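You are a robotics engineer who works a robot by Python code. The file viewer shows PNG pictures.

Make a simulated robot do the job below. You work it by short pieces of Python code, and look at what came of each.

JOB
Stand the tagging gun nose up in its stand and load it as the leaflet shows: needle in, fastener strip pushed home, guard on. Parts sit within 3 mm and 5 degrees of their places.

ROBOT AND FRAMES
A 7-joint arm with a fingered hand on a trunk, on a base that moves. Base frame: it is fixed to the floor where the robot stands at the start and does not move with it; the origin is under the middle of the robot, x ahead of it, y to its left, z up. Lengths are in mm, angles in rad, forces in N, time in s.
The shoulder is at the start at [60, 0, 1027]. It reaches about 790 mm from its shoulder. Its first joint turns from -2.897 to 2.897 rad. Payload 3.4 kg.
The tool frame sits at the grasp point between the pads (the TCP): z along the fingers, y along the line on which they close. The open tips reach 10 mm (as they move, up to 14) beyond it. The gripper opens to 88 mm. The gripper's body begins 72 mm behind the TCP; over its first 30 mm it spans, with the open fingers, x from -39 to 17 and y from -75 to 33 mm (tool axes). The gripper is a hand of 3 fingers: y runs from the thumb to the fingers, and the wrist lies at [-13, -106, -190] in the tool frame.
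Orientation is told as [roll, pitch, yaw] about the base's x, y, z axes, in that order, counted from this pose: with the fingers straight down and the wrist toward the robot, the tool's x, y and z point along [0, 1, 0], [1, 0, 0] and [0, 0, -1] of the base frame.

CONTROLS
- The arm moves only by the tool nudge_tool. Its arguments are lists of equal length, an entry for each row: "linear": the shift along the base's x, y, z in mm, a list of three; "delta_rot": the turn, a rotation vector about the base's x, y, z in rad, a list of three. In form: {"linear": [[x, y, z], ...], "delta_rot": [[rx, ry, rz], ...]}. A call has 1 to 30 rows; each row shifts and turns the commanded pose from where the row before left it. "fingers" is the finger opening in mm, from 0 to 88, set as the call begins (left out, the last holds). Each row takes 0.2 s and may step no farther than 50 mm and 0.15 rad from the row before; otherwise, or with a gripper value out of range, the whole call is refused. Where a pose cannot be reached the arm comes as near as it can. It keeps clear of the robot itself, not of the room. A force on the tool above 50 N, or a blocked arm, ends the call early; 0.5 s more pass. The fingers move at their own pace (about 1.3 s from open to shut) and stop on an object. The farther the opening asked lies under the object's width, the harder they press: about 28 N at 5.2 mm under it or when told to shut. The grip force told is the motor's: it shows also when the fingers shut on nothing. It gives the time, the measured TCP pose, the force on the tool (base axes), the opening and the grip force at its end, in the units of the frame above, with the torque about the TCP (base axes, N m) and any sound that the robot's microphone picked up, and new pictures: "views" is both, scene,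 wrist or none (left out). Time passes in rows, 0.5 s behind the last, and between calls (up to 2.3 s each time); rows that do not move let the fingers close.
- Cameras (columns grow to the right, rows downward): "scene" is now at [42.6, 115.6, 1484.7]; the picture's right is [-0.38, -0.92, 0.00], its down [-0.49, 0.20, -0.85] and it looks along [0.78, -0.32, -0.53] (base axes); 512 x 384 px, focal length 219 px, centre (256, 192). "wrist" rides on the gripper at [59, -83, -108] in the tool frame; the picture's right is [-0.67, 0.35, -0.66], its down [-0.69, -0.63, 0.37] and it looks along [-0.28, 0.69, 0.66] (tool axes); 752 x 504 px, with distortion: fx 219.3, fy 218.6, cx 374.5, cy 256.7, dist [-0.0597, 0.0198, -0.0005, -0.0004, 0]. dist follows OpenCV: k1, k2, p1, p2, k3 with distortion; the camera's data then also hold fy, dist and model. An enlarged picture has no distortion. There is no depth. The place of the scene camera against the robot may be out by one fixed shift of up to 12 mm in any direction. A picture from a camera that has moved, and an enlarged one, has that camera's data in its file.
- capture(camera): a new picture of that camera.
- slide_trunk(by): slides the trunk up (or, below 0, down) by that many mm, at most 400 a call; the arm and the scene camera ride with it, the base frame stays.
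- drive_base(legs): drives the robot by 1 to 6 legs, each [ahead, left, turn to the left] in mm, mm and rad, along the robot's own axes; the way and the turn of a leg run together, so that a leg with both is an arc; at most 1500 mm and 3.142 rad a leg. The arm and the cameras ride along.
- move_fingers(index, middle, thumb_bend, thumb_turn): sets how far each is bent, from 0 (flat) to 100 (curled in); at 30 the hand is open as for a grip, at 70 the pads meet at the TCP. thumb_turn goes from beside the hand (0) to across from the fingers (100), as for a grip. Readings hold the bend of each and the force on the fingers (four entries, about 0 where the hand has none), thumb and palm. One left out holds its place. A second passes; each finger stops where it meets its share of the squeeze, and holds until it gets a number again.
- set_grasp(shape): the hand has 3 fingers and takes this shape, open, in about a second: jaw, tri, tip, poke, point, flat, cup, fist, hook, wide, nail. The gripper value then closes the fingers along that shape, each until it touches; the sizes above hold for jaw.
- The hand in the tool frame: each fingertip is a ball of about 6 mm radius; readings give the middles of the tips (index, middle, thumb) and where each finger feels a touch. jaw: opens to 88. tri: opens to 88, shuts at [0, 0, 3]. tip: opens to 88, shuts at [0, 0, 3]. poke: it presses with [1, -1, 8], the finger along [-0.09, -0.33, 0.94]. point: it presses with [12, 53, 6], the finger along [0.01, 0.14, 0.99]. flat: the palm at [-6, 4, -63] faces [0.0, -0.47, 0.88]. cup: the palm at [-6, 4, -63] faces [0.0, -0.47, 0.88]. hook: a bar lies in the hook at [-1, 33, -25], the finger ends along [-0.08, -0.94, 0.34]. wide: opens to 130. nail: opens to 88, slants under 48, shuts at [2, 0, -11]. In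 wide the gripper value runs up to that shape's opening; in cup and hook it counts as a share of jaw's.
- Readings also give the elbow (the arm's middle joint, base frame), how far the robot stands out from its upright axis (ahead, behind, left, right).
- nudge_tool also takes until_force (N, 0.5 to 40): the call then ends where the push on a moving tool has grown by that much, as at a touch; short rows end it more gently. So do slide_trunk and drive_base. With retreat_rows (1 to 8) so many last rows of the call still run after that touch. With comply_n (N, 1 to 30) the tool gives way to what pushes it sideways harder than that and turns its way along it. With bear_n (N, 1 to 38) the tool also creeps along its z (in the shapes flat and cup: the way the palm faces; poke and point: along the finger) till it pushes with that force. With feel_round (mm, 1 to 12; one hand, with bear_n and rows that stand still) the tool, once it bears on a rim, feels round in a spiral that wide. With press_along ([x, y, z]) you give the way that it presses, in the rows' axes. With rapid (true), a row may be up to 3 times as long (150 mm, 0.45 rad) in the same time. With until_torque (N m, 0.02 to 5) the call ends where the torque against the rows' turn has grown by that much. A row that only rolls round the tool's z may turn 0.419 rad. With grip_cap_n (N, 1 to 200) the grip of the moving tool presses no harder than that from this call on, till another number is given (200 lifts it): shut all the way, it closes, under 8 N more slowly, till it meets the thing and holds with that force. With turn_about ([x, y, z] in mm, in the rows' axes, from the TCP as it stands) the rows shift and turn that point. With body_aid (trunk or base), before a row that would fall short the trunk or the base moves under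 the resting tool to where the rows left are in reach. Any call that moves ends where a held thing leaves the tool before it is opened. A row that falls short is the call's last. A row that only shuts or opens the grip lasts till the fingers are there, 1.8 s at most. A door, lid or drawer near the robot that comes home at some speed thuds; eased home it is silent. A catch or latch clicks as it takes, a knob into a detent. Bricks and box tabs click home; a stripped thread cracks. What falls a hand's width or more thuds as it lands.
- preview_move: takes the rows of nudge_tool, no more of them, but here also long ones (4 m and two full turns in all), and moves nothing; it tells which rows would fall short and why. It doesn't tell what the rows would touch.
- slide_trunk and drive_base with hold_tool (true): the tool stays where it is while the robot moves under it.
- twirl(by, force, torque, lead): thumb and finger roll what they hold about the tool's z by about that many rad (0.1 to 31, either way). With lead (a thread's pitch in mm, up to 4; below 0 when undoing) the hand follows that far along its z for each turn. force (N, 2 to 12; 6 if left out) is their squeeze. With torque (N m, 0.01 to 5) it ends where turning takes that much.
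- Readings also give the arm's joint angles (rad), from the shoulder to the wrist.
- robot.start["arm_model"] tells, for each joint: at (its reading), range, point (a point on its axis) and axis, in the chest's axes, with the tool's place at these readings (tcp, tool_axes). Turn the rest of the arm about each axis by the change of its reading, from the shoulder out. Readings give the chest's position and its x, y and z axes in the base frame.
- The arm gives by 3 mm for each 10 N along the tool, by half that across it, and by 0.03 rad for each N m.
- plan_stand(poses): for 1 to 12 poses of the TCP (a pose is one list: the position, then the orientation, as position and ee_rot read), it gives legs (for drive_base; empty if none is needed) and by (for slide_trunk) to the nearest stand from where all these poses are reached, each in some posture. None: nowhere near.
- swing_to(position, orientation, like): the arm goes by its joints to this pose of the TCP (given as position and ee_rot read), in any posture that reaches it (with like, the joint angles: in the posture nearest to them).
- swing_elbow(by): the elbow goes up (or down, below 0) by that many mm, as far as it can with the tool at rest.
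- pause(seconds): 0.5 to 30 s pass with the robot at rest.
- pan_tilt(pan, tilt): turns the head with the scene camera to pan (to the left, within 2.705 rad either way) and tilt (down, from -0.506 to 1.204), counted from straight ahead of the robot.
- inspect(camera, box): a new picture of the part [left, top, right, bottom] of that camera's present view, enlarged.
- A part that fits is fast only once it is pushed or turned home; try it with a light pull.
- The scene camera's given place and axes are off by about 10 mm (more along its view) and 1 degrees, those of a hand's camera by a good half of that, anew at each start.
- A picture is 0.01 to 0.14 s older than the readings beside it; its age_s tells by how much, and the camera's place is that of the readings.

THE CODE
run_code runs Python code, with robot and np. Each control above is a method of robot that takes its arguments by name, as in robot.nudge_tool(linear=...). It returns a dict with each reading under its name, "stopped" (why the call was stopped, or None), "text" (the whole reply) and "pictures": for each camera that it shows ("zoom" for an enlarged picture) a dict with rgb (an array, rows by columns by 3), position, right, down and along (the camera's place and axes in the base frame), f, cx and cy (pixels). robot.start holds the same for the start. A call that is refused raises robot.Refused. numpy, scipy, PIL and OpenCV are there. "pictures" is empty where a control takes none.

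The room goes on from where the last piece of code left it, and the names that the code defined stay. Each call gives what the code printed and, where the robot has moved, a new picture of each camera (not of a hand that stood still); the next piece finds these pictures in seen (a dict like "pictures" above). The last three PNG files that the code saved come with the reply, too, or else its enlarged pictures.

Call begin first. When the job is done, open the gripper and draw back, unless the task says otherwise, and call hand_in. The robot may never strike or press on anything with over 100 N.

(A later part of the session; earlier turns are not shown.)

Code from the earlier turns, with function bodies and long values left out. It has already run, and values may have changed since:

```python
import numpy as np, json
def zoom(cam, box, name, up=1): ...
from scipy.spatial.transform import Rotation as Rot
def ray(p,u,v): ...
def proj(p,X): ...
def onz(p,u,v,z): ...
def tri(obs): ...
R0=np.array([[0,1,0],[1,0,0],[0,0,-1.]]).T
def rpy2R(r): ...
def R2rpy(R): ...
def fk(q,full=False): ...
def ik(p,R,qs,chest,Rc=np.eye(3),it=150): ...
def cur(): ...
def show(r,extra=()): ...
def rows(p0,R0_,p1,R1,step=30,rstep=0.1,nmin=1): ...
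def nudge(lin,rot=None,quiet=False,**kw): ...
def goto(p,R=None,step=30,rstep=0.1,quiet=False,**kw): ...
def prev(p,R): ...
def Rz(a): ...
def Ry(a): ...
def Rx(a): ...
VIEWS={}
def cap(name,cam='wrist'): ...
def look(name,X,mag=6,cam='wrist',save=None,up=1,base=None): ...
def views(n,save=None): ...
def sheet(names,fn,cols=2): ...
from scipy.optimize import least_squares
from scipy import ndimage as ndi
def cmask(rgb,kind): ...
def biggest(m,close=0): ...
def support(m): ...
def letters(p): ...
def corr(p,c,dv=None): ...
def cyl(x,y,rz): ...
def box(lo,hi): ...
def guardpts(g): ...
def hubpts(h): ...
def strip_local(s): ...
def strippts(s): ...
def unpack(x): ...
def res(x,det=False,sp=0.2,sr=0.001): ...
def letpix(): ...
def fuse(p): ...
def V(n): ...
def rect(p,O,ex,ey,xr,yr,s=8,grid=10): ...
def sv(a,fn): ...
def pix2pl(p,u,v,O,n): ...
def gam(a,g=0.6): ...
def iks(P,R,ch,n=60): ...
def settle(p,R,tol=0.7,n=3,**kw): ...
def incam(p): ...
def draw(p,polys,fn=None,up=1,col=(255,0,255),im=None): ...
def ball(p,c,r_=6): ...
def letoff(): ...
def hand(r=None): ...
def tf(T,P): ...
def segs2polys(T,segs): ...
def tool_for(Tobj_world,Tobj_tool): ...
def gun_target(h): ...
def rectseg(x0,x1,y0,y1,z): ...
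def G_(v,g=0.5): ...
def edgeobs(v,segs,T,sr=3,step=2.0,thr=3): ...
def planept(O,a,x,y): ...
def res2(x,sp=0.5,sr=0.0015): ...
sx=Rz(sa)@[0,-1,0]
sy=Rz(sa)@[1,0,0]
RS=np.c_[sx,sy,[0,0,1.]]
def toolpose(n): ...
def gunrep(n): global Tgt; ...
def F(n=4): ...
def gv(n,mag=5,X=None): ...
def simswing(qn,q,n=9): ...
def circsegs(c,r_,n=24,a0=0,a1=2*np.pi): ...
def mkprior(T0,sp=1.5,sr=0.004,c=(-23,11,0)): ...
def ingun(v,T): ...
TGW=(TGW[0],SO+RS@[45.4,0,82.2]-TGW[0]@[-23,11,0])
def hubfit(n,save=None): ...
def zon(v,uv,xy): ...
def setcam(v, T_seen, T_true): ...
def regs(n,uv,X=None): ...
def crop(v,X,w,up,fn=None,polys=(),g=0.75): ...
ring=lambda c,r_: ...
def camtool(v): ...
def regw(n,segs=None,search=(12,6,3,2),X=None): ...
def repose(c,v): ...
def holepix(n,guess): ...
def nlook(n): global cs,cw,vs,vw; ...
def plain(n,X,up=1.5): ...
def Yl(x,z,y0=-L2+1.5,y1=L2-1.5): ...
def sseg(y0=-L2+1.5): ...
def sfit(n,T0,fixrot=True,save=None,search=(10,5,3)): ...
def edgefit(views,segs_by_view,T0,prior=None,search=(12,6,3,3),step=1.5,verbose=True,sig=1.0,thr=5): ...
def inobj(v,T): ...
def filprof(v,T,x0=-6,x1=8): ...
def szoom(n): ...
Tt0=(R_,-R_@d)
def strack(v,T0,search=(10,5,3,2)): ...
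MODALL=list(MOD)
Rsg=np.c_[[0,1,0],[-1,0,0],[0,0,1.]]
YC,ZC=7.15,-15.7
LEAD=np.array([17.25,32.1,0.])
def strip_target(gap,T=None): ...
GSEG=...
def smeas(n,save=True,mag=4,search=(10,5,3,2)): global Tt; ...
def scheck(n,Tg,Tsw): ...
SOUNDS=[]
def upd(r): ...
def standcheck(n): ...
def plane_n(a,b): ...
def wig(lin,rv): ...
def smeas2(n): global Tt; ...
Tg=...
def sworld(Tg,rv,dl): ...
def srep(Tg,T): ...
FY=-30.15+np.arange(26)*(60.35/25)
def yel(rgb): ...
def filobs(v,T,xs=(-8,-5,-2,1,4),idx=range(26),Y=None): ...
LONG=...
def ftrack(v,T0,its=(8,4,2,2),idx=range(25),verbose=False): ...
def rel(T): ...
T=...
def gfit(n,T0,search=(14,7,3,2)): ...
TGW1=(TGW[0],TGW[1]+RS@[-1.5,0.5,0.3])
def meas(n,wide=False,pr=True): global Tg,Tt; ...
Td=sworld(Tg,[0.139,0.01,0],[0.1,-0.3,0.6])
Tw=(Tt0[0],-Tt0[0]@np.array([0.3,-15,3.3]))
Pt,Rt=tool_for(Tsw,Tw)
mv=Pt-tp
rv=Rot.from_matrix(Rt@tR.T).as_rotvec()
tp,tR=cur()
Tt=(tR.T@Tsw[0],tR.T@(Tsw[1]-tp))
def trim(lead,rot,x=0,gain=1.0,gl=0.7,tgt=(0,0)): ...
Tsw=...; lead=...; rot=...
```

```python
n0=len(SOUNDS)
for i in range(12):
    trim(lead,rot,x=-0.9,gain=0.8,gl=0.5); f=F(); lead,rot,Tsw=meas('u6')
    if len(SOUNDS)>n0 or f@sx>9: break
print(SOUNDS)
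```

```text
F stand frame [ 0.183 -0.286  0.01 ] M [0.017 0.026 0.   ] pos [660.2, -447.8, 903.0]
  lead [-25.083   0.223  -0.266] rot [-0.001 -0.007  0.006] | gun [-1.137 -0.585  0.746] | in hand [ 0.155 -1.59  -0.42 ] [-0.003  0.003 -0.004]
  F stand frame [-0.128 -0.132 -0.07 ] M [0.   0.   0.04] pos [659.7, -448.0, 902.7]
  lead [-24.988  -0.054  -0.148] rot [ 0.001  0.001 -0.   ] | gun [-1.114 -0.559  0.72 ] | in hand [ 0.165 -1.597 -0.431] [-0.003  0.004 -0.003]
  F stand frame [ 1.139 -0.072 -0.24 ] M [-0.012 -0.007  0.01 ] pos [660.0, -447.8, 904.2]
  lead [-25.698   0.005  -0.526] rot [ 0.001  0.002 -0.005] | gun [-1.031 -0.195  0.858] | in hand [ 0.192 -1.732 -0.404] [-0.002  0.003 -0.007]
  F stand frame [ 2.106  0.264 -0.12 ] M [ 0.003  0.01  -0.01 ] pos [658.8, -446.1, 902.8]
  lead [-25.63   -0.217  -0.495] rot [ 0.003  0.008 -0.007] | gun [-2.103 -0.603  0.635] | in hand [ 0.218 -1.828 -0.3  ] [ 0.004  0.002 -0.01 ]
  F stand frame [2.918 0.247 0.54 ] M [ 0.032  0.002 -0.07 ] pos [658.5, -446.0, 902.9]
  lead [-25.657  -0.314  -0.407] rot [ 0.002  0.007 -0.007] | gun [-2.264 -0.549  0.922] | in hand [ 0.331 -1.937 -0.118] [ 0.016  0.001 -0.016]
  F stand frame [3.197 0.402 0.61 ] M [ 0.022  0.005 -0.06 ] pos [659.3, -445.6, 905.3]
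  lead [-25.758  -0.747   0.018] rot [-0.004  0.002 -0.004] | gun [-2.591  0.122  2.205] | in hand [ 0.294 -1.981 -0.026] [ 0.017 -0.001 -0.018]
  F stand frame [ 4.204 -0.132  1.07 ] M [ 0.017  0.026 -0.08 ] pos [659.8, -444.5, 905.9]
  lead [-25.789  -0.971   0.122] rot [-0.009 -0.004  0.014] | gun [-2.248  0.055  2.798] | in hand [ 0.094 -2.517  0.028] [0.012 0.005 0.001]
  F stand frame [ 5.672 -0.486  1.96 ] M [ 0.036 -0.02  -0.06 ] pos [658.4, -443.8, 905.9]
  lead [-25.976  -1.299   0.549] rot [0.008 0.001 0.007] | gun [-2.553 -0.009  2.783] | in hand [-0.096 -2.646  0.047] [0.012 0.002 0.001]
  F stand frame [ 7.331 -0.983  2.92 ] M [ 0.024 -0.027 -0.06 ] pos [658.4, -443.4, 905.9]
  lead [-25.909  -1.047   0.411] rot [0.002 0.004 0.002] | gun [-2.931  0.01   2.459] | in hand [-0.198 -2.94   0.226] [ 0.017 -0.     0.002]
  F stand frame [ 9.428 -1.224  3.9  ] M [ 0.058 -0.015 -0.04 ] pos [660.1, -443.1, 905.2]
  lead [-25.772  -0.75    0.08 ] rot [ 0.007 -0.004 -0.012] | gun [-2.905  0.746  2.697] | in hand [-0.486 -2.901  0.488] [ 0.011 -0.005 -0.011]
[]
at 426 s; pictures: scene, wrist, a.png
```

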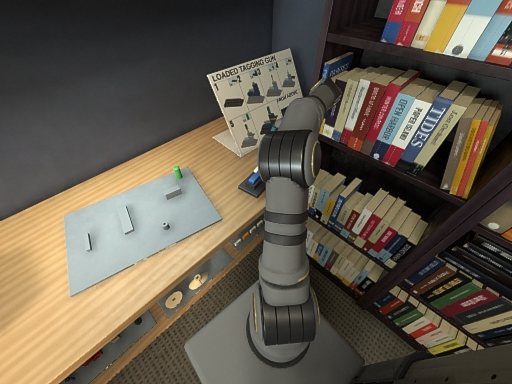

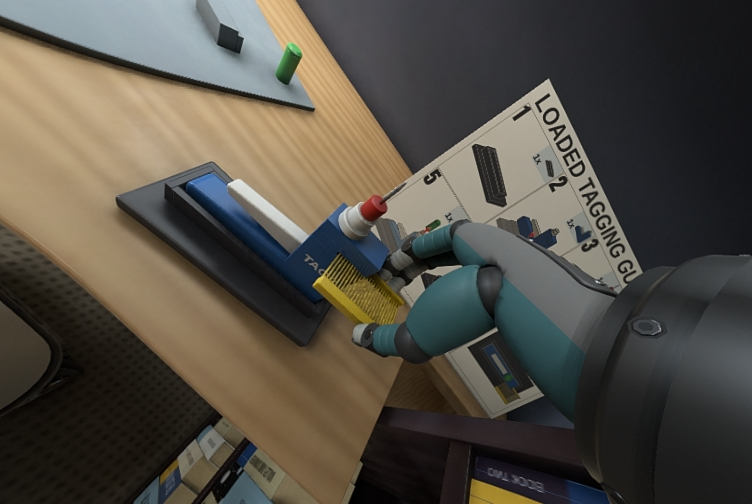

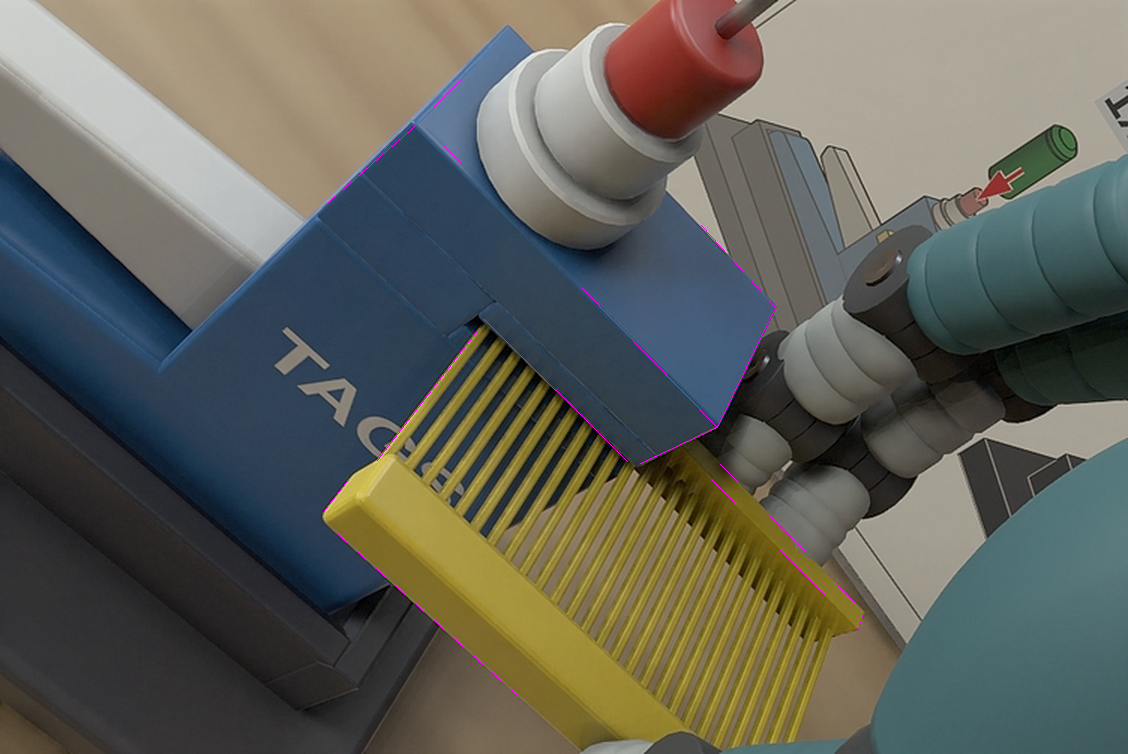

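```python
r=nudge([[0,0,0]]*2,fingers=0,grip_cap_n=40,quiet=True)
n0=len(SOUNDS)
def gz_(): return ((tf(Tg,[-5,7,-15])-tf(TGW,[-5,7,-15]))@RS)[2]
for i in range(14):
    tp,tR=cur(); piv=[float(a) for a in tR@tf(Tt,[17.25,25,0])]
    dz=-0.5-0.5*np.clip(gz_()-0.7,-1,2)
    mv=TGW[0]@np.array([-1.2,0.15*np.clip(-(f@sy),-2,2)*-1,dz]); rv=TGW[0]@(-0.7*np.array(rot))
    nudge([mv],[rv],turn_about=piv,quiet=True); f=F(); 
    TGW1=(TGW[0],TGW[1]+RS@[-2.5,0.3,gz_()])
    lead,rot,Tsw=meas('u7')
    if len(SOUNDS)>n0 or f@sx>24 or rel(Tt)[0][1]<-6: break
hand(); print(SOUNDS)
```

```text
F stand frame [11.05  -1.701  5.18 ] M [ 0.041 -0.042 -0.09 ] pos [660.0, -443.1, 904.6]
  lead [-25.513   0.025  -0.485] rot [ 0.01   0.003 -0.026] | gun [-3.593  0.22   2.726] | in hand [-0.824 -2.811  0.735] [ 0.02  -0.018 -0.028]
  F stand frame [11.533 -1.239  5.24 ] M [ 0.055 -0.025 -0.16 ] pos [659.6, -444.6, 905.2]
  lead [-25.585  -0.024  -0.364] rot [ 0.011  0.009 -0.021] | gun [-2.457 -0.452  2.909] | in hand [-0.749 -2.996  0.845] [ 0.025 -0.02  -0.038]
  F stand frame [14.106 -1.914  6.91 ] M [ 0.038 -0.051 -0.18 ] pos [660.4, -442.1, 903.4]
  lead [-25.572   0.064  -0.354] rot [ 0.014  0.014 -0.016] | gun [-3.263  0.148  2.688] | in hand [-0.797 -3.718  1.287] [ 0.042 -0.027 -0.05 ]
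  F stand frame [17.559 -1.601  8.29 ] M [ 0.133 -0.004 -0.23 ] pos [659.9, -441.6, 902.7]
  lead [-25.596  -0.002  -0.231] rot [ 0.01   0.019 -0.018] | gun [-3.636 -0.241  1.964] | in hand [-0.715 -4.629  1.66 ] [ 0.058 -0.038 -0.061]
  F stand frame [18.898 -2.252  9.38 ] M [ 0.165  0.039 -0.31 ] pos [660.1, -441.4, 902.5]
  lead [-25.583   0.014  -0.283] rot [ 0.009  0.019 -0.016] | gun [-3.326 -0.443  1.505] | in hand [-0.708 -4.859  1.795] [ 0.069 -0.038 -0.068]
  F stand frame [17.721 -1.064  8.85 ] M [ 0.147  0.086 -0.33 ] pos [660.0, -439.6, 902.6]
  lead [-25.676  -0.176  -0.038] rot [ 0.004  0.023 -0.014] | gun [-5.326  0.472  1.415] | in hand [-0.633 -4.521  1.898] [ 0.088 -0.04  -0.076]
  F stand frame [18.886 -0.719 10.11 ] M [ 0.208  0.162 -0.36 ] pos [658.2, -437.6, 902.3]
  lead [-30.854  -0.332   0.037] rot [-0.     0.022 -0.014] | gun [-1.854  0.072  1.226] | in hand [-0.496 -4.491  1.984] [ 0.101 -0.042 -0.085]
  F stand frame [18.6  -1.14 10.05] M [ 0.228  0.199 -0.4  ] pos [659.4, -437.4, 901.5]
  lead [-29.611  -0.031  -0.232] rot [ 0.001  0.027 -0.014] | gun [-2.962 -0.158  0.225] | in hand [-0.454 -4.316  2.137] [ 0.121 -0.04  -0.088]
  F stand frame [19.824 -0.417 10.75 ] M [ 0.243  0.257 -0.46 ] pos [659.5, -436.5, 903.0]
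  lead [-31.886  -0.474   0.054] rot [ 0.     0.02  -0.012] | gun [-2.321  1.012  0.916] | in hand [-0.306 -4.226  2.173] [ 0.131 -0.042 -0.098]
  F stand frame [19.296 -0.578 10.78 ] M [ 0.202  0.298 -0.47 ] pos [659.6, -436.4, 903.5]
  lead [-31.984  -0.612   0.105] rot [-0.003  0.016 -0.011] | gun [-2.281  0.813  1.702] | in hand [-0.235 -3.997  2.241] [ 0.141 -0.041 -0.105]
  F stand frame [20.599 -0.889 11.43 ] M [ 0.271  0.363 -0.5  ] pos [659.7, -434.7, 902.5]
  lead [-34.061   0.94   -1.621] rot [ 0.002  0.013 -0.007] | gun [-1.817  0.504  2.408] | in hand [-0.219 -4.029  2.29 ] [ 0.149 -0.039 -0.107]
  F stand frame [20.089 -0.155 12.09 ] M [ 0.281  0.402 -0.54 ] pos [659.5, -433.7, 902.5]
  lead [-34.064   1.075  -1.604] rot [-0.     0.02  -0.007] | gun [-3.473  0.566  1.783] | in hand [-0.112 -3.829  2.424] [ 0.162 -0.04  -0.11 ]
  F stand frame [21.013  0.295 12.27 ] M [ 0.311  0.435 -0.56 ] pos [658.6, -433.1, 901.3]
  lead [-34.276   0.857  -1.384] rot [-0.001  0.018 -0.007] | gun [-3.627  0.092  0.593] | in hand [ 0.002 -3.818  2.445] [ 0.174 -0.039 -0.113]
  F stand frame [21.051 -0.387 13.64 ] M [ 0.301  0.438 -0.58 ] pos [659.6, -433.0, 901.6]
  lead [-34.851  -0.017  -0.686] rot [ 0.001  0.02  -0.002] | gun [-2.954  0.876  0.883] | in hand [ 0.08  -3.838  2.452] [ 0.187 -0.038 -0.109]
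  tips [[4.4, 20.5, 2.9], [-8.4, 18.9, 3.2], [0.8, -23.8, 3.1]] forces [35.7, 11.0, 0.0, 0.0, 28.2, 0.0] bend [57.0, 58.0, 55.0, 100.0]
   touch [[10.3, 31.0, -17.9], [-8.8, 15.7, 2.3], [0.9, -20.4, 3.1]]
[]
at 448 s; pictures: scene, wrist, a.png
```

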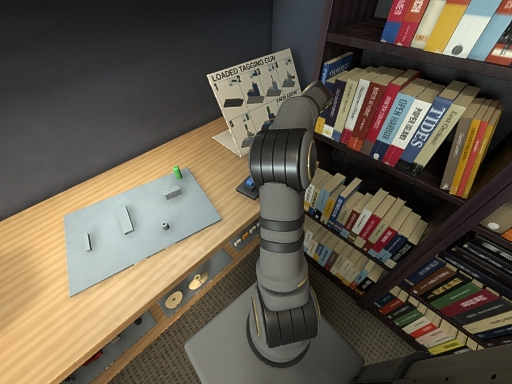

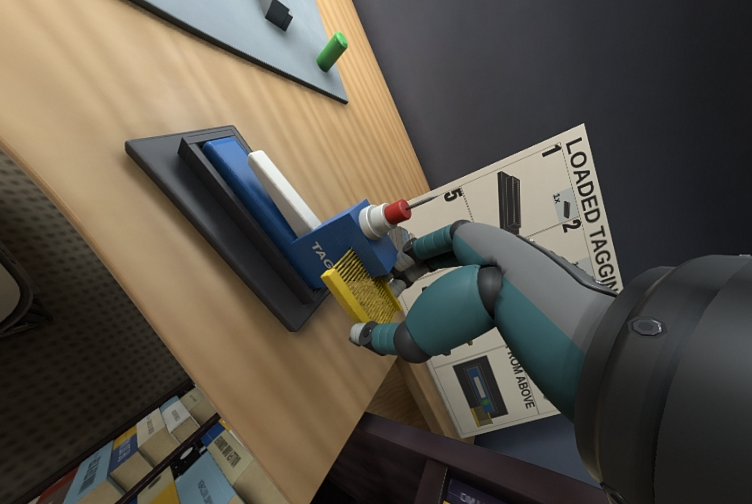

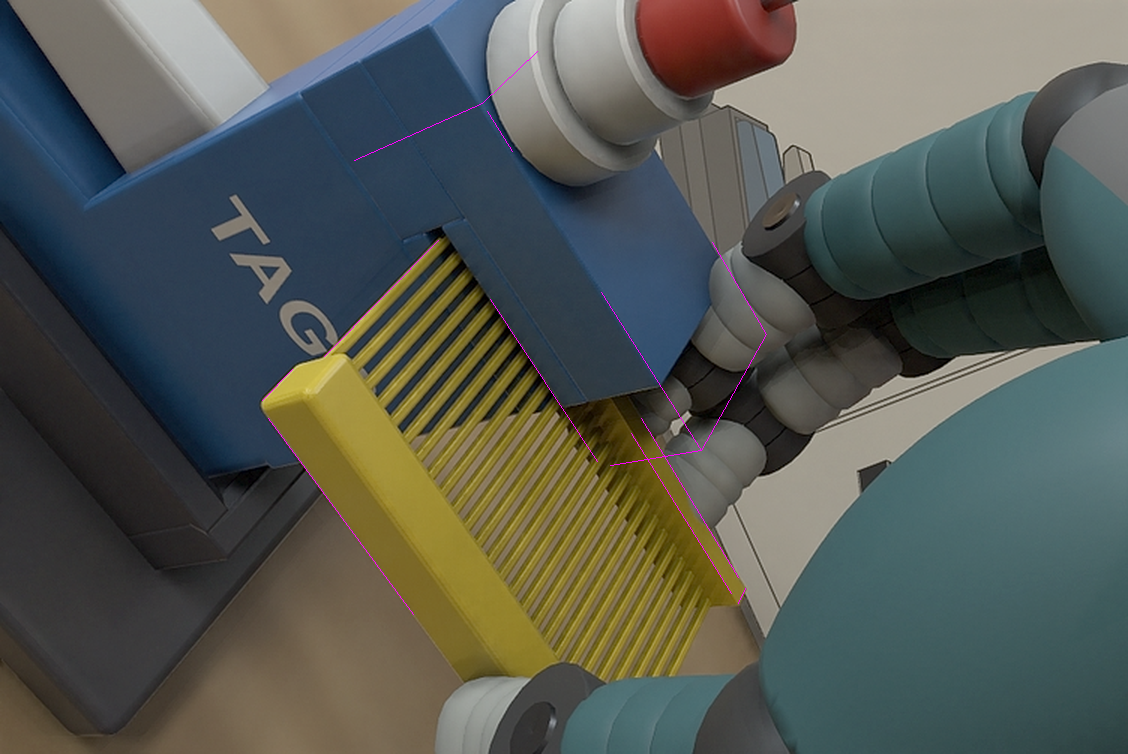

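```python
for i in range(14):
    fs=f@RS
    if np.linalg.norm(fs)<2.5: break
    mv=RS@np.clip(fs*np.array([0.12,0.12,0.15]),-2,2)
    rv=RS@np.array([0,0.012,-0.008]) if i<10 else np.zeros(3)
    tp,tR=cur(); piv=[float(a) for a in tR@tf(Tt,[17.25,10,0])]
    nudge([mv],[rv],turn_about=piv,quiet=True); f=F(3)
hand()
p=cap('u8'); z=look('u8z',cur()[0]-sx*25,3,base=p,save='a.png',up=1.5)
standcheck('u8')
```

```text
F stand frame [16.232 -0.983  9.89 ] M [ 0.244  0.339 -0.42 ] pos [659.6, -433.2, 901.9]
  F stand frame [13.1   -1.454  7.68 ] M [ 0.188  0.282 -0.32 ] pos [659.9, -433.4, 902.0]
  F stand frame [ 9.4   -1.371  5.09 ] M [ 0.129  0.214 -0.22 ] pos [661.9, -432.4, 903.2]
  F stand frame [ 5.878 -0.333  3.51 ] M [ 0.086  0.132 -0.13 ] pos [660.6, -433.5, 903.0]
  F stand frame [ 5.536 -0.574  2.58 ] M [ 0.067  0.096 -0.09 ] pos [660.2, -433.2, 903.0]
  F stand frame [ 4.298 -0.208  1.9  ] M [ 0.044  0.009 -0.05 ] pos [660.0, -433.1, 901.9]
  F stand frame [ 3.666 -0.725  2.32 ] M [ 0.022  0.046 -0.02 ] pos [658.8, -432.9, 902.2]
  F stand frame [3.186 0.125 1.46 ] M [ 0.026 -0.017 -0.07 ] pos [659.0, -434.0, 903.4]
  F stand frame [ 2.319 -0.381  1.76 ] M [ 0.006  0.061 -0.03 ] pos [659.5, -434.1, 903.4]
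  F stand frame [ 1.854 -0.342  2.19 ] M [ 0.044  0.009 -0.01 ] pos [659.9, -433.8, 901.8]
  F stand frame [0.334 0.171 1.24 ] M [0.037 0.021 0.07 ] pos [659.5, -433.9, 902.0]
  tips [[6.1, 21.5, 3.8], [-7.6, 18.8, 2.9], [2.8, -23.6, 2.4]] forces [14.3, 13.5, 0.0, 0.0, 27.7, 0.0] bend [57.0, 58.0, 55.0, 100.0]
   touch [[6.3, 18.0, 3.2], [-8.9, 15.3, 2.6], [1.6, -20.0, 2.8]]
at 463 s; pictures: scene, wrist, a.png, b.png
```

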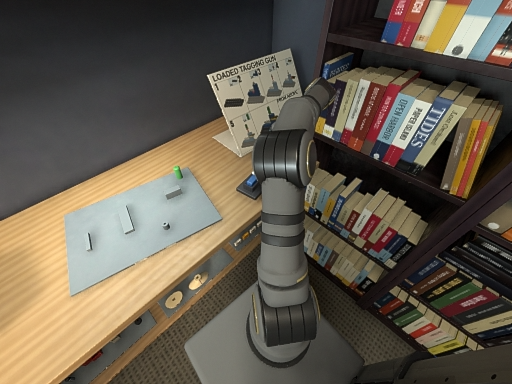

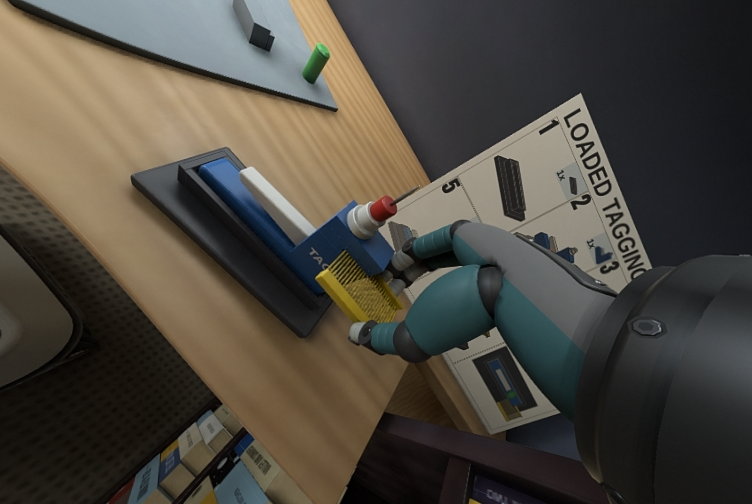

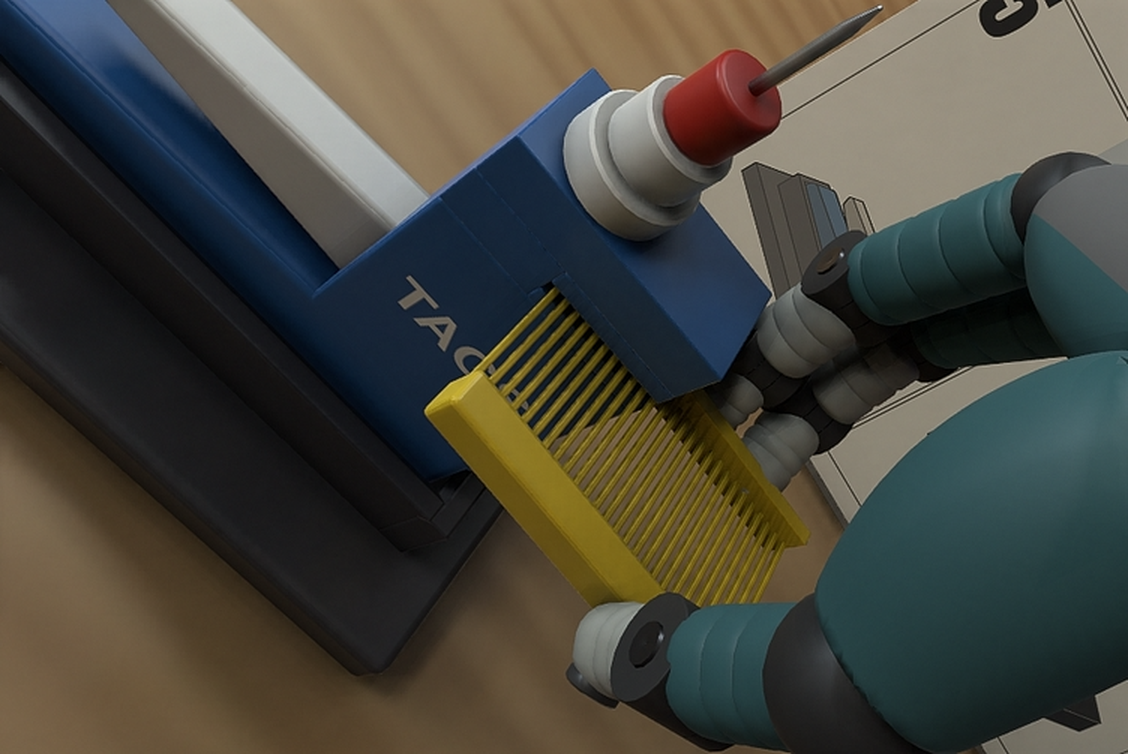

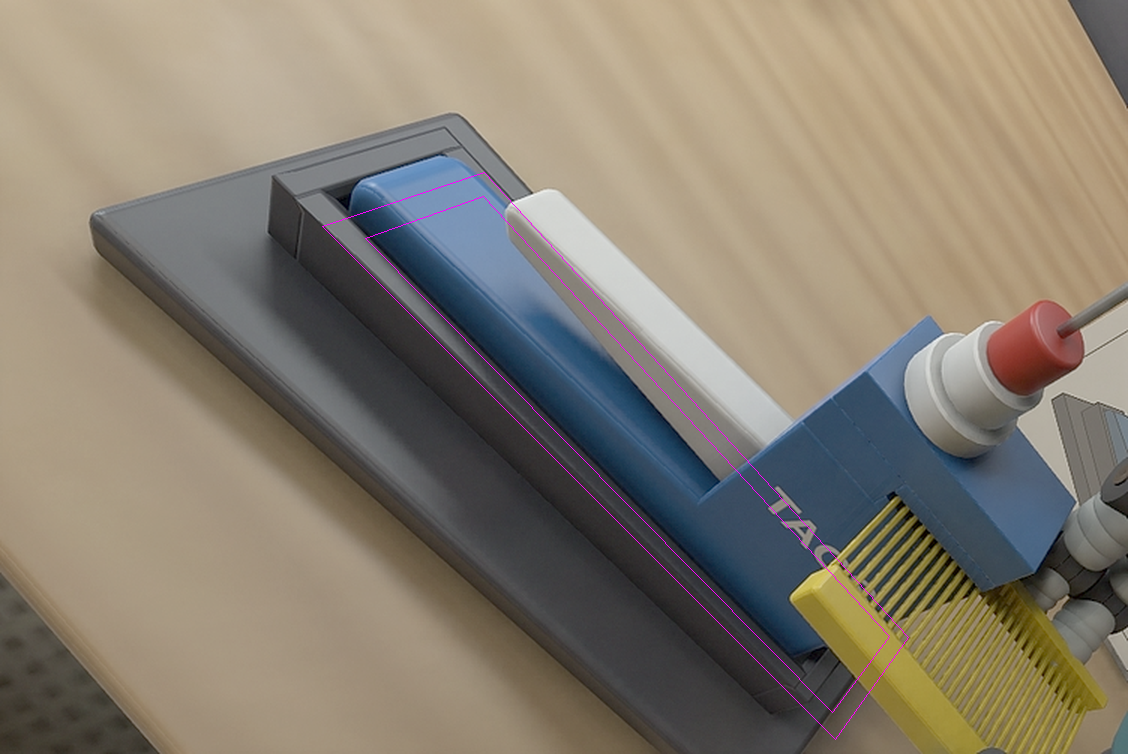

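```python
r=nudge([[0,0,0]]*3,fingers=0,grip_cap_n=5,quiet=True); f=F()
r=nudge([[0,0,0]]*6,fingers=52,quiet=True); hand()
r=nudge([sx*2]*3,until_force=2.5,quiet=True)
r=goto(cur()[0]+sx*4,Rz(0.26)@R0,rstep=0.025,until_force=2.5); nudge([[0,0,0]]*2,quiet=True)
p=cap('u9'); z=look('u9z',cur()[0]-sx*35,3,base=p,save='a.png',up=2)
print(SOUNDS)
```

```text
F stand frame [1.65  0.063 1.28 ] M [0.032 0.002 0.03 ] pos [659.6, -434.3, 901.9]
  tips [[7.0, 32.2, 3.9], [-7.3, 31.5, 4.7], [-0.1, -33.0, 2.9]] forces [0.0, 0.1, 0.0, 0.0, 0.1, 0.1] bend [46.0, 46.0, 44.0, 99.0]
t 469.3 stopped: None position=[661.3, -444.3, 901.6] ee_rot=[-0.002, 0.0, 0.26] ft_force=[1.2, -0.6, -0.3] moment=[-0.01, -0.01, -0.01] gripper_width=54.7 grip_force=0.1 joint angles=[0.616, 0.6, -0.555, 1.229, 0.963, 1.33, -1.546] elbow=[423.9, -204.5, 1112.8]
[]
at 470 s; pictures: scene, wrist, a.png
```

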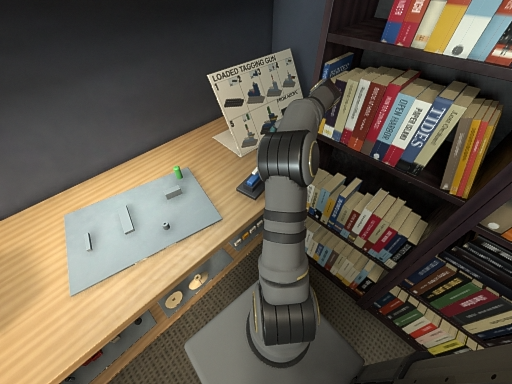

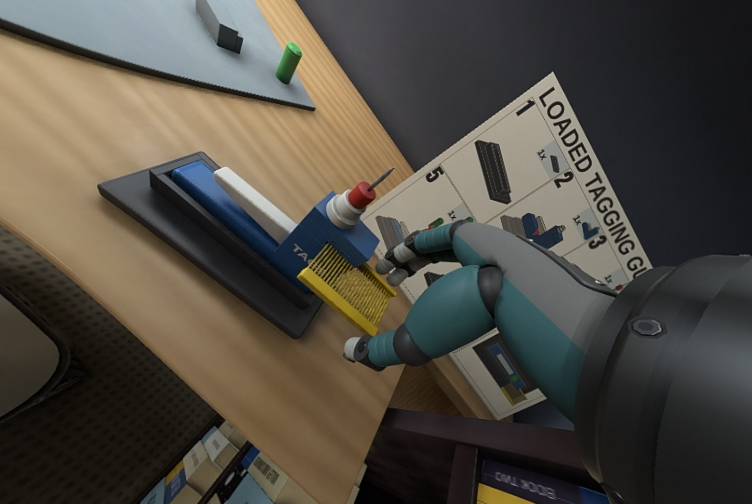

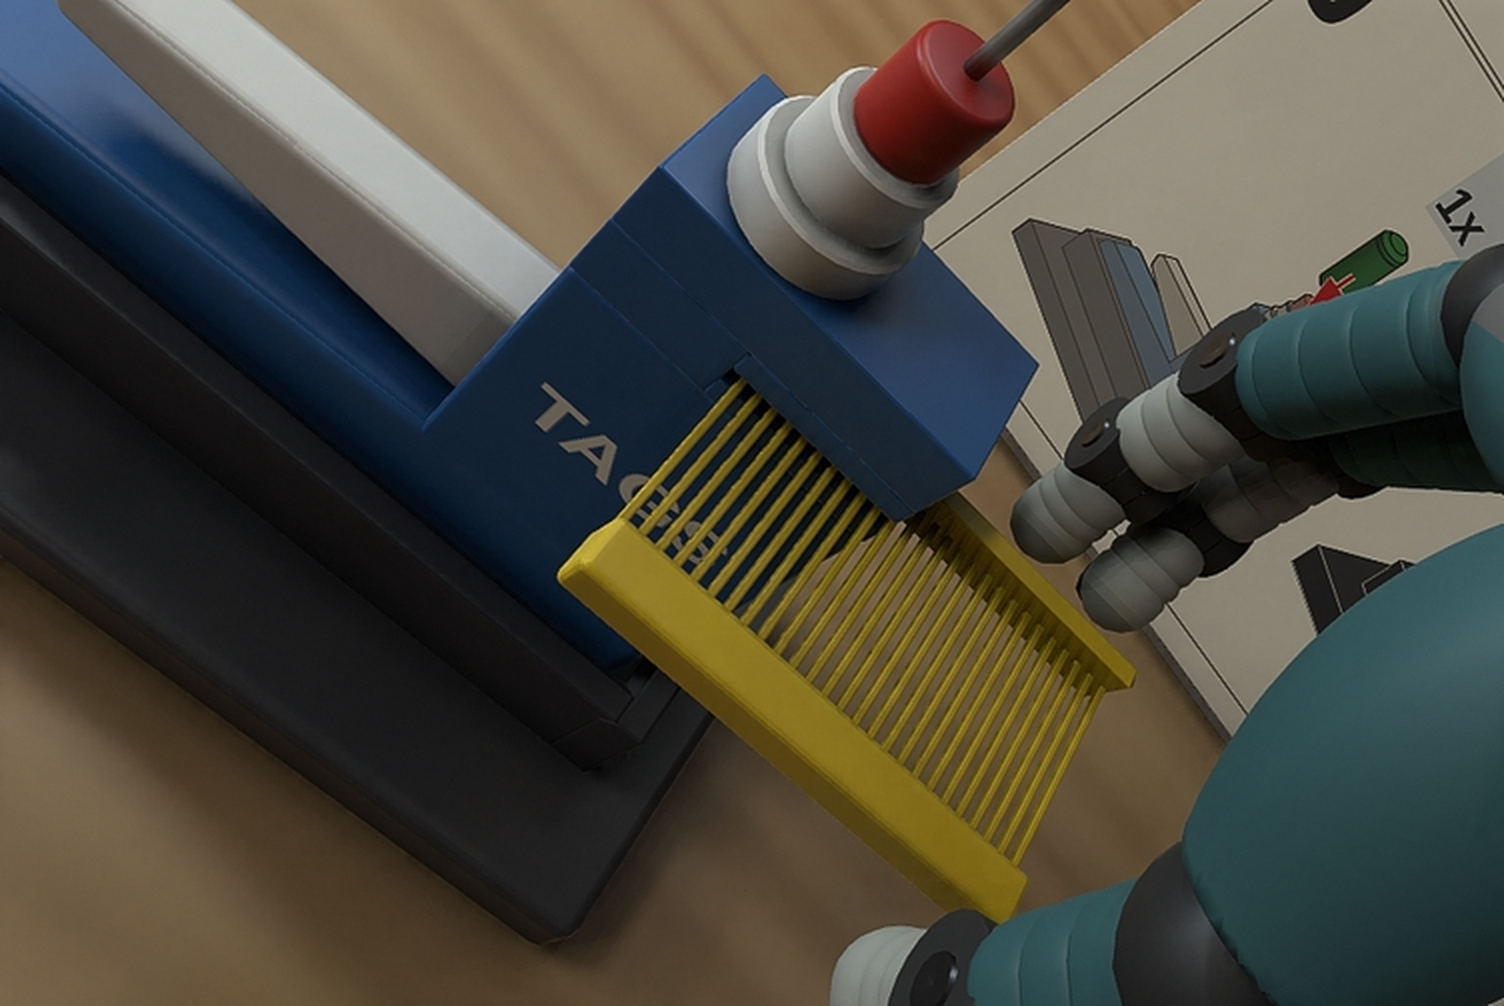

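```python
import inspect as _i
print(cur())
r=robot.capture(camera='scene'); 
from PIL import Image
Image.fromarray(r['pictures']['scene']['rgb']).resize((1024,768)).save('sc.png')
r=robot.capture(camera='wrist'); 
Image.fromarray(r['pictures']['wrist']['rgb']).resize((1504,1008)).save('wr.png')
import os; print(sorted(os.listdir('.'))[:400])
```

```text
(array([ 661.1, -444.4,  901.6]), array([[-0.257,  0.966,  0.001],
       [ 0.966,  0.257, -0.002],
       [-0.002,  0.   , -1.   ]]))
['.link', '.mark', '.new', '.shown', 'a.png', 'b.png', 'c.png', 'leaf.png', 'mat.png', 'now.json', 'pics', 'printed.txt', 'sc.png', 'stand.png', 'wr.png']
at 470 s; pictures: sc.png, wr.png
```

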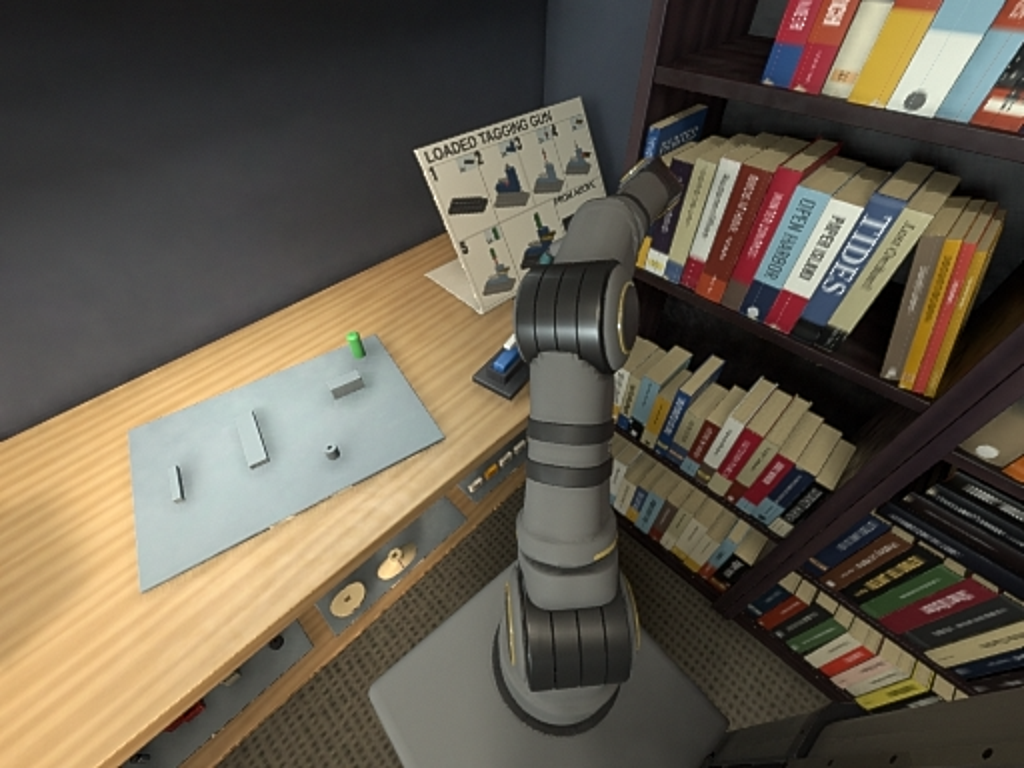

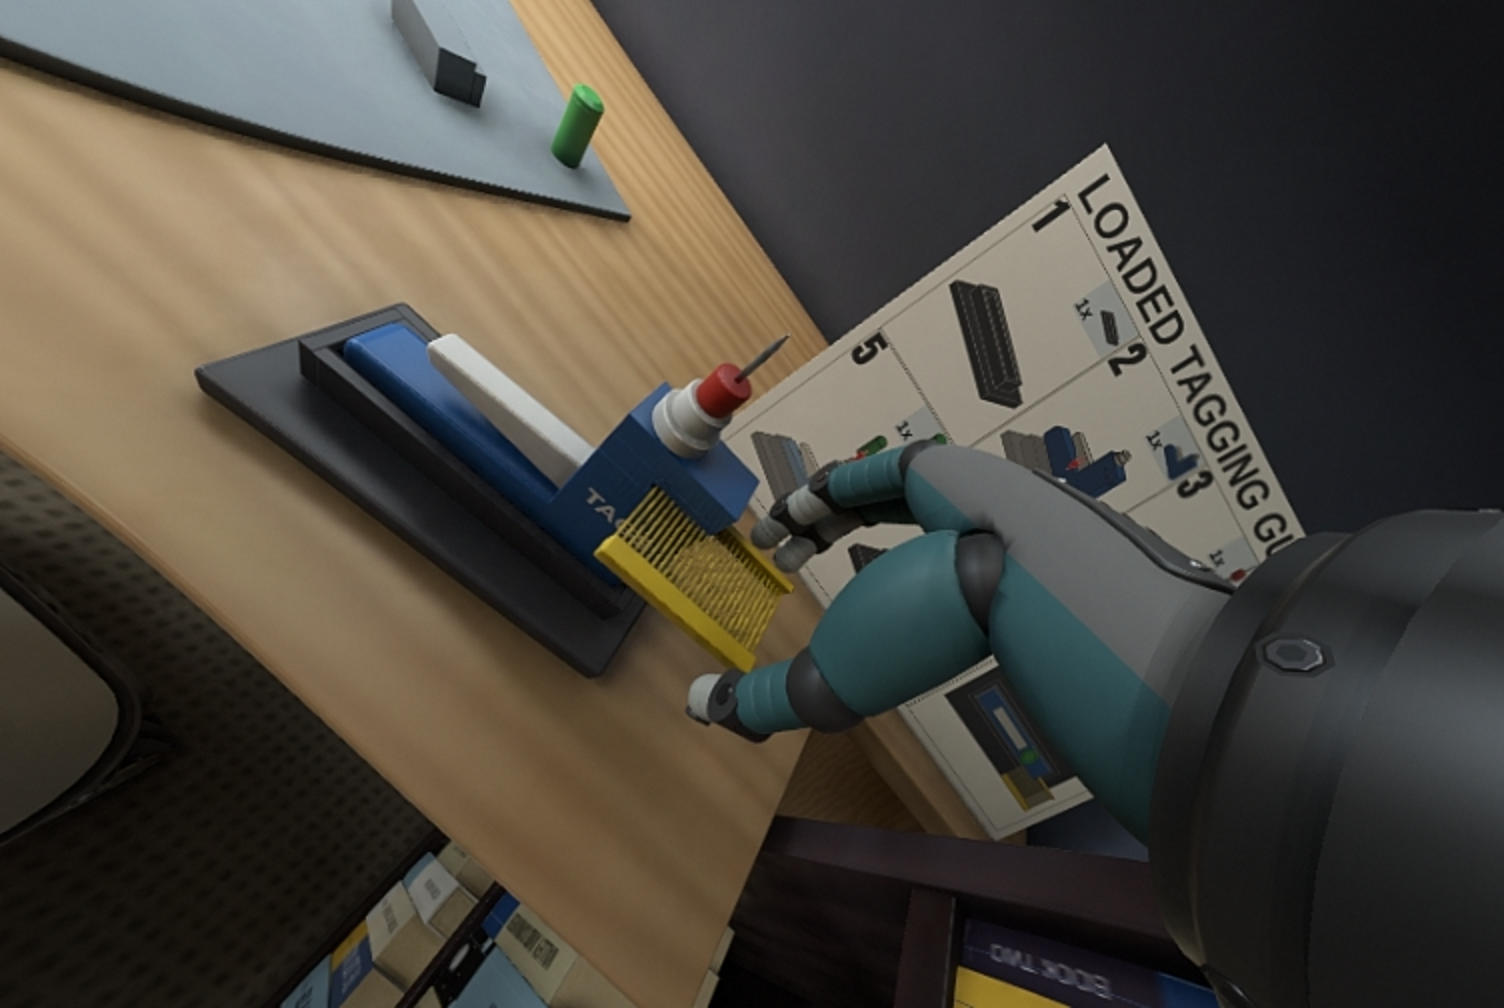

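View leaf.png

```text
The path leaf.png is not an absolute path, it should start with `/`. Maybe you meant /leaf.png?
```

View /workdir/runs/start0/leaf.png

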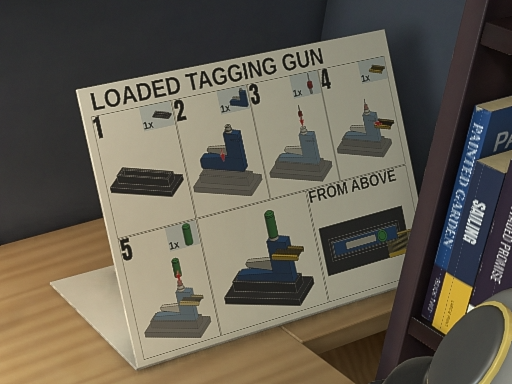

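```python
p=cap('w1'); z=look('w1z',tf(TGW,[-15,3,-10]),4,base=p,save='a.png',up=2)
print([k for k in VIEWS.keys() if k.startswith('l') or k.startswith('L')])
vv=G_(V('w1z'),0.7)
T0=(TGW1[0],TGW1[1]-sx*11)
draw(vv,segs2polys(T0,GSEG),'b.png',up=2)
```

```text
['leafA', 'leafB']
at 470 s; pictures: a.png, b.png
```

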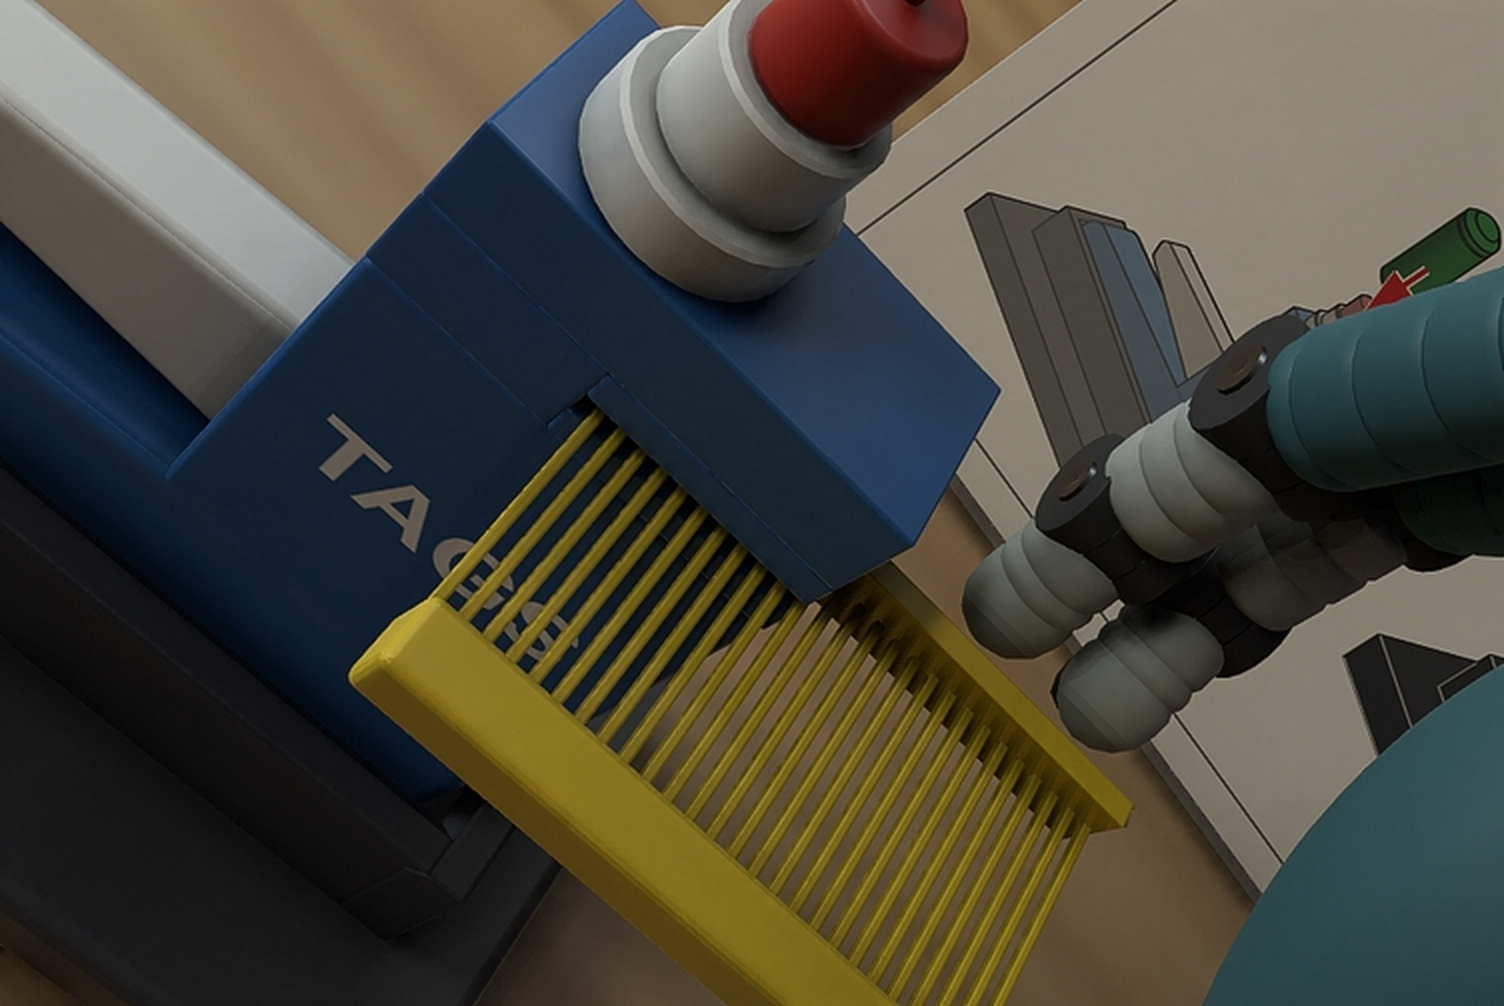

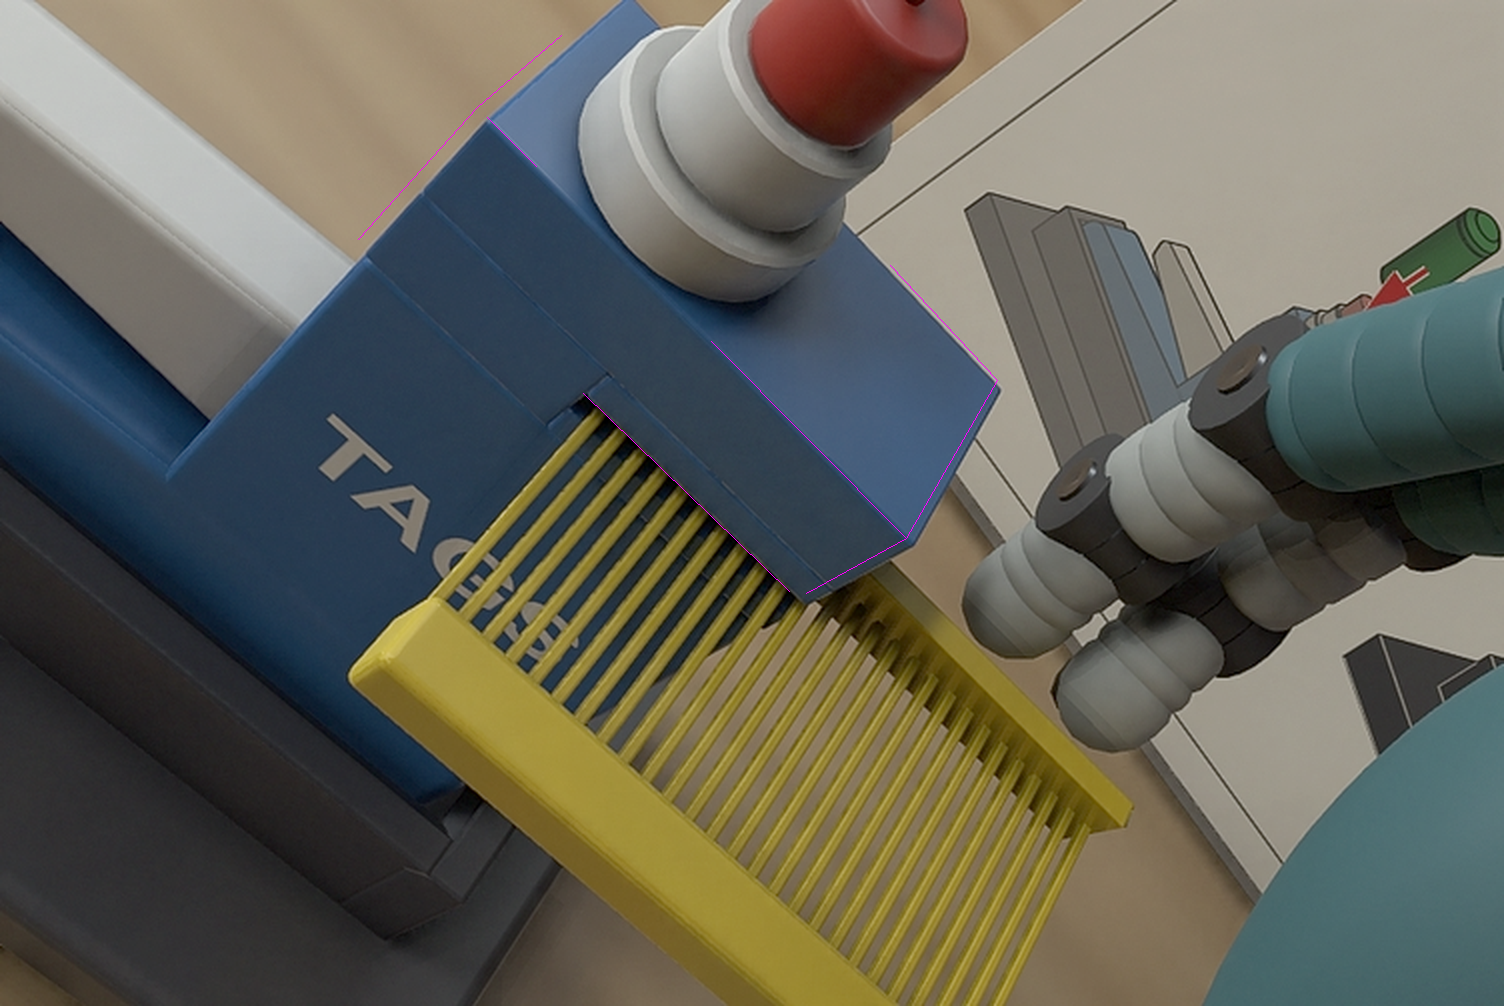

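```python
ks=list(VIEWS.keys()); print(ks[120:])
print(MODALL); print(LONG)
sheet(['v2bstrip','v3strip','v4strip','v5strip'],'a.png'); sheet(['v6strip','v7strip','v8strip','v9strip'],'b.png'); sheet(['leafA','leafB'],'c.png')
```

```text
['n2n', 'n3', 'n3n', 'htip', 'htipz', 'htri', 'htriz', 'hjaw', 'hjawz', 'n4', 'n4n', 'n4s', 'n5', 'n5n', 'n5s', 'n6', 'n6n', 'p1', 'p1z', 'p2', 'p2z', 'p3', 'p3z', 'p4', 'p4z', 'p5', 'p5z', 'p6', 'p6z', 'p6s', 'q1', 'q1z', 'q1s', 'q2', 'q2z', 'q2s', 'q3', 'q3z', 'q3s', 'q4', 'q4z', 'q4s', 'q5', 'q5z', 'q5s', 'q6', 'q6z', 'q6s', 'q7', 'q7z', 'q7s', 'n7', 'n7n', 'r1', 'r1z', 'r2', 'r2z', 'r3', 'r3z', 'r4', 'r4z', 'sref', 'sg1', 'sg2', 'sg3', 't1', 't1z', 't1s', 't1c', 't2', 't2z', 't2s', 't2c', 't3', 't3z', 't3s', 't3c', 't4', 't4z', 't4s', 't5', 't5z', 't5s', 't6', 't6z', 't6s', 't7', 't7z', 't7s', 't8', 't8z', 't8s', 't9', 't9st', 't10', 't10z', 't10s', 't11', 't11z', 't11s', 't12', 't12z', 't12s', 't13', 't13z', 't13s', 't14', 't14z', 't14s', 't15', 't15z', 't15s', 't16', 't16z', 't16s', 't17', 't17z', 't17s', 't18', 't18z', 't18s', 't19', 't19z', 'u1', 'u1z', 'u1s', 'u2', 'u2z', 'u2s', 'u3', 'u3z', 'u3s', 'u4', 'u4z', 'u4s', 'u5', 'u5z', 'u5s', 'u6', 'u6z', 'u6s', 'u7', 'u7z', 'u7s', 'u8', 'u8z', 'u8st', 'u9', 'u9z', 'w1', 'w1z']
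[(array([ 18.676, -29.   ,   4.427]), array([18.699, 29.9  ,  4.449])), (array([ 15.801, -29.   ,   4.451]), array([15.849, 29.9  ,  4.496])), (array([-18.563,   0.   ,  -3.564]), array([-18.547,  29.4  ,  -3.555])), (array([-11.632,  -8.   ,   3.079]), array([-11.592,  29.4  ,   3.105])), (array([-11.  ,  30.75,  -0.51]), array([11.   , 30.667, -0.494])), (array([-18.   ,  31.194,  -3.355]), array([-13.   ,  31.194,  -3.355])), (array([ 16.   , -30.93 ,   4.473]), array([ 18.5  , -30.93 ,   4.473])), (array([ -5.   , -30.4  ,   0.275]), array([ 13.   , -30.456,   0.317])), (array([18.   , 32.233,  3.356]), array([16.8  , 32.233,  3.356])), (array([16.847, 32.335,  3.   ]), array([16.847, 32.335, -3.   ]))]
[(array([ 18.676, -29.   ,   4.427]), array([18.686, -2.495,  4.437])), (array([ 15.801, -29.   ,   4.451]), array([15.823, -2.495,  4.471])), (array([-18.561,   2.94 ,  -3.564]), array([-18.547,  29.4  ,  -3.555]))]
at 470 s; pictures: a.png, b.png, c.png
```

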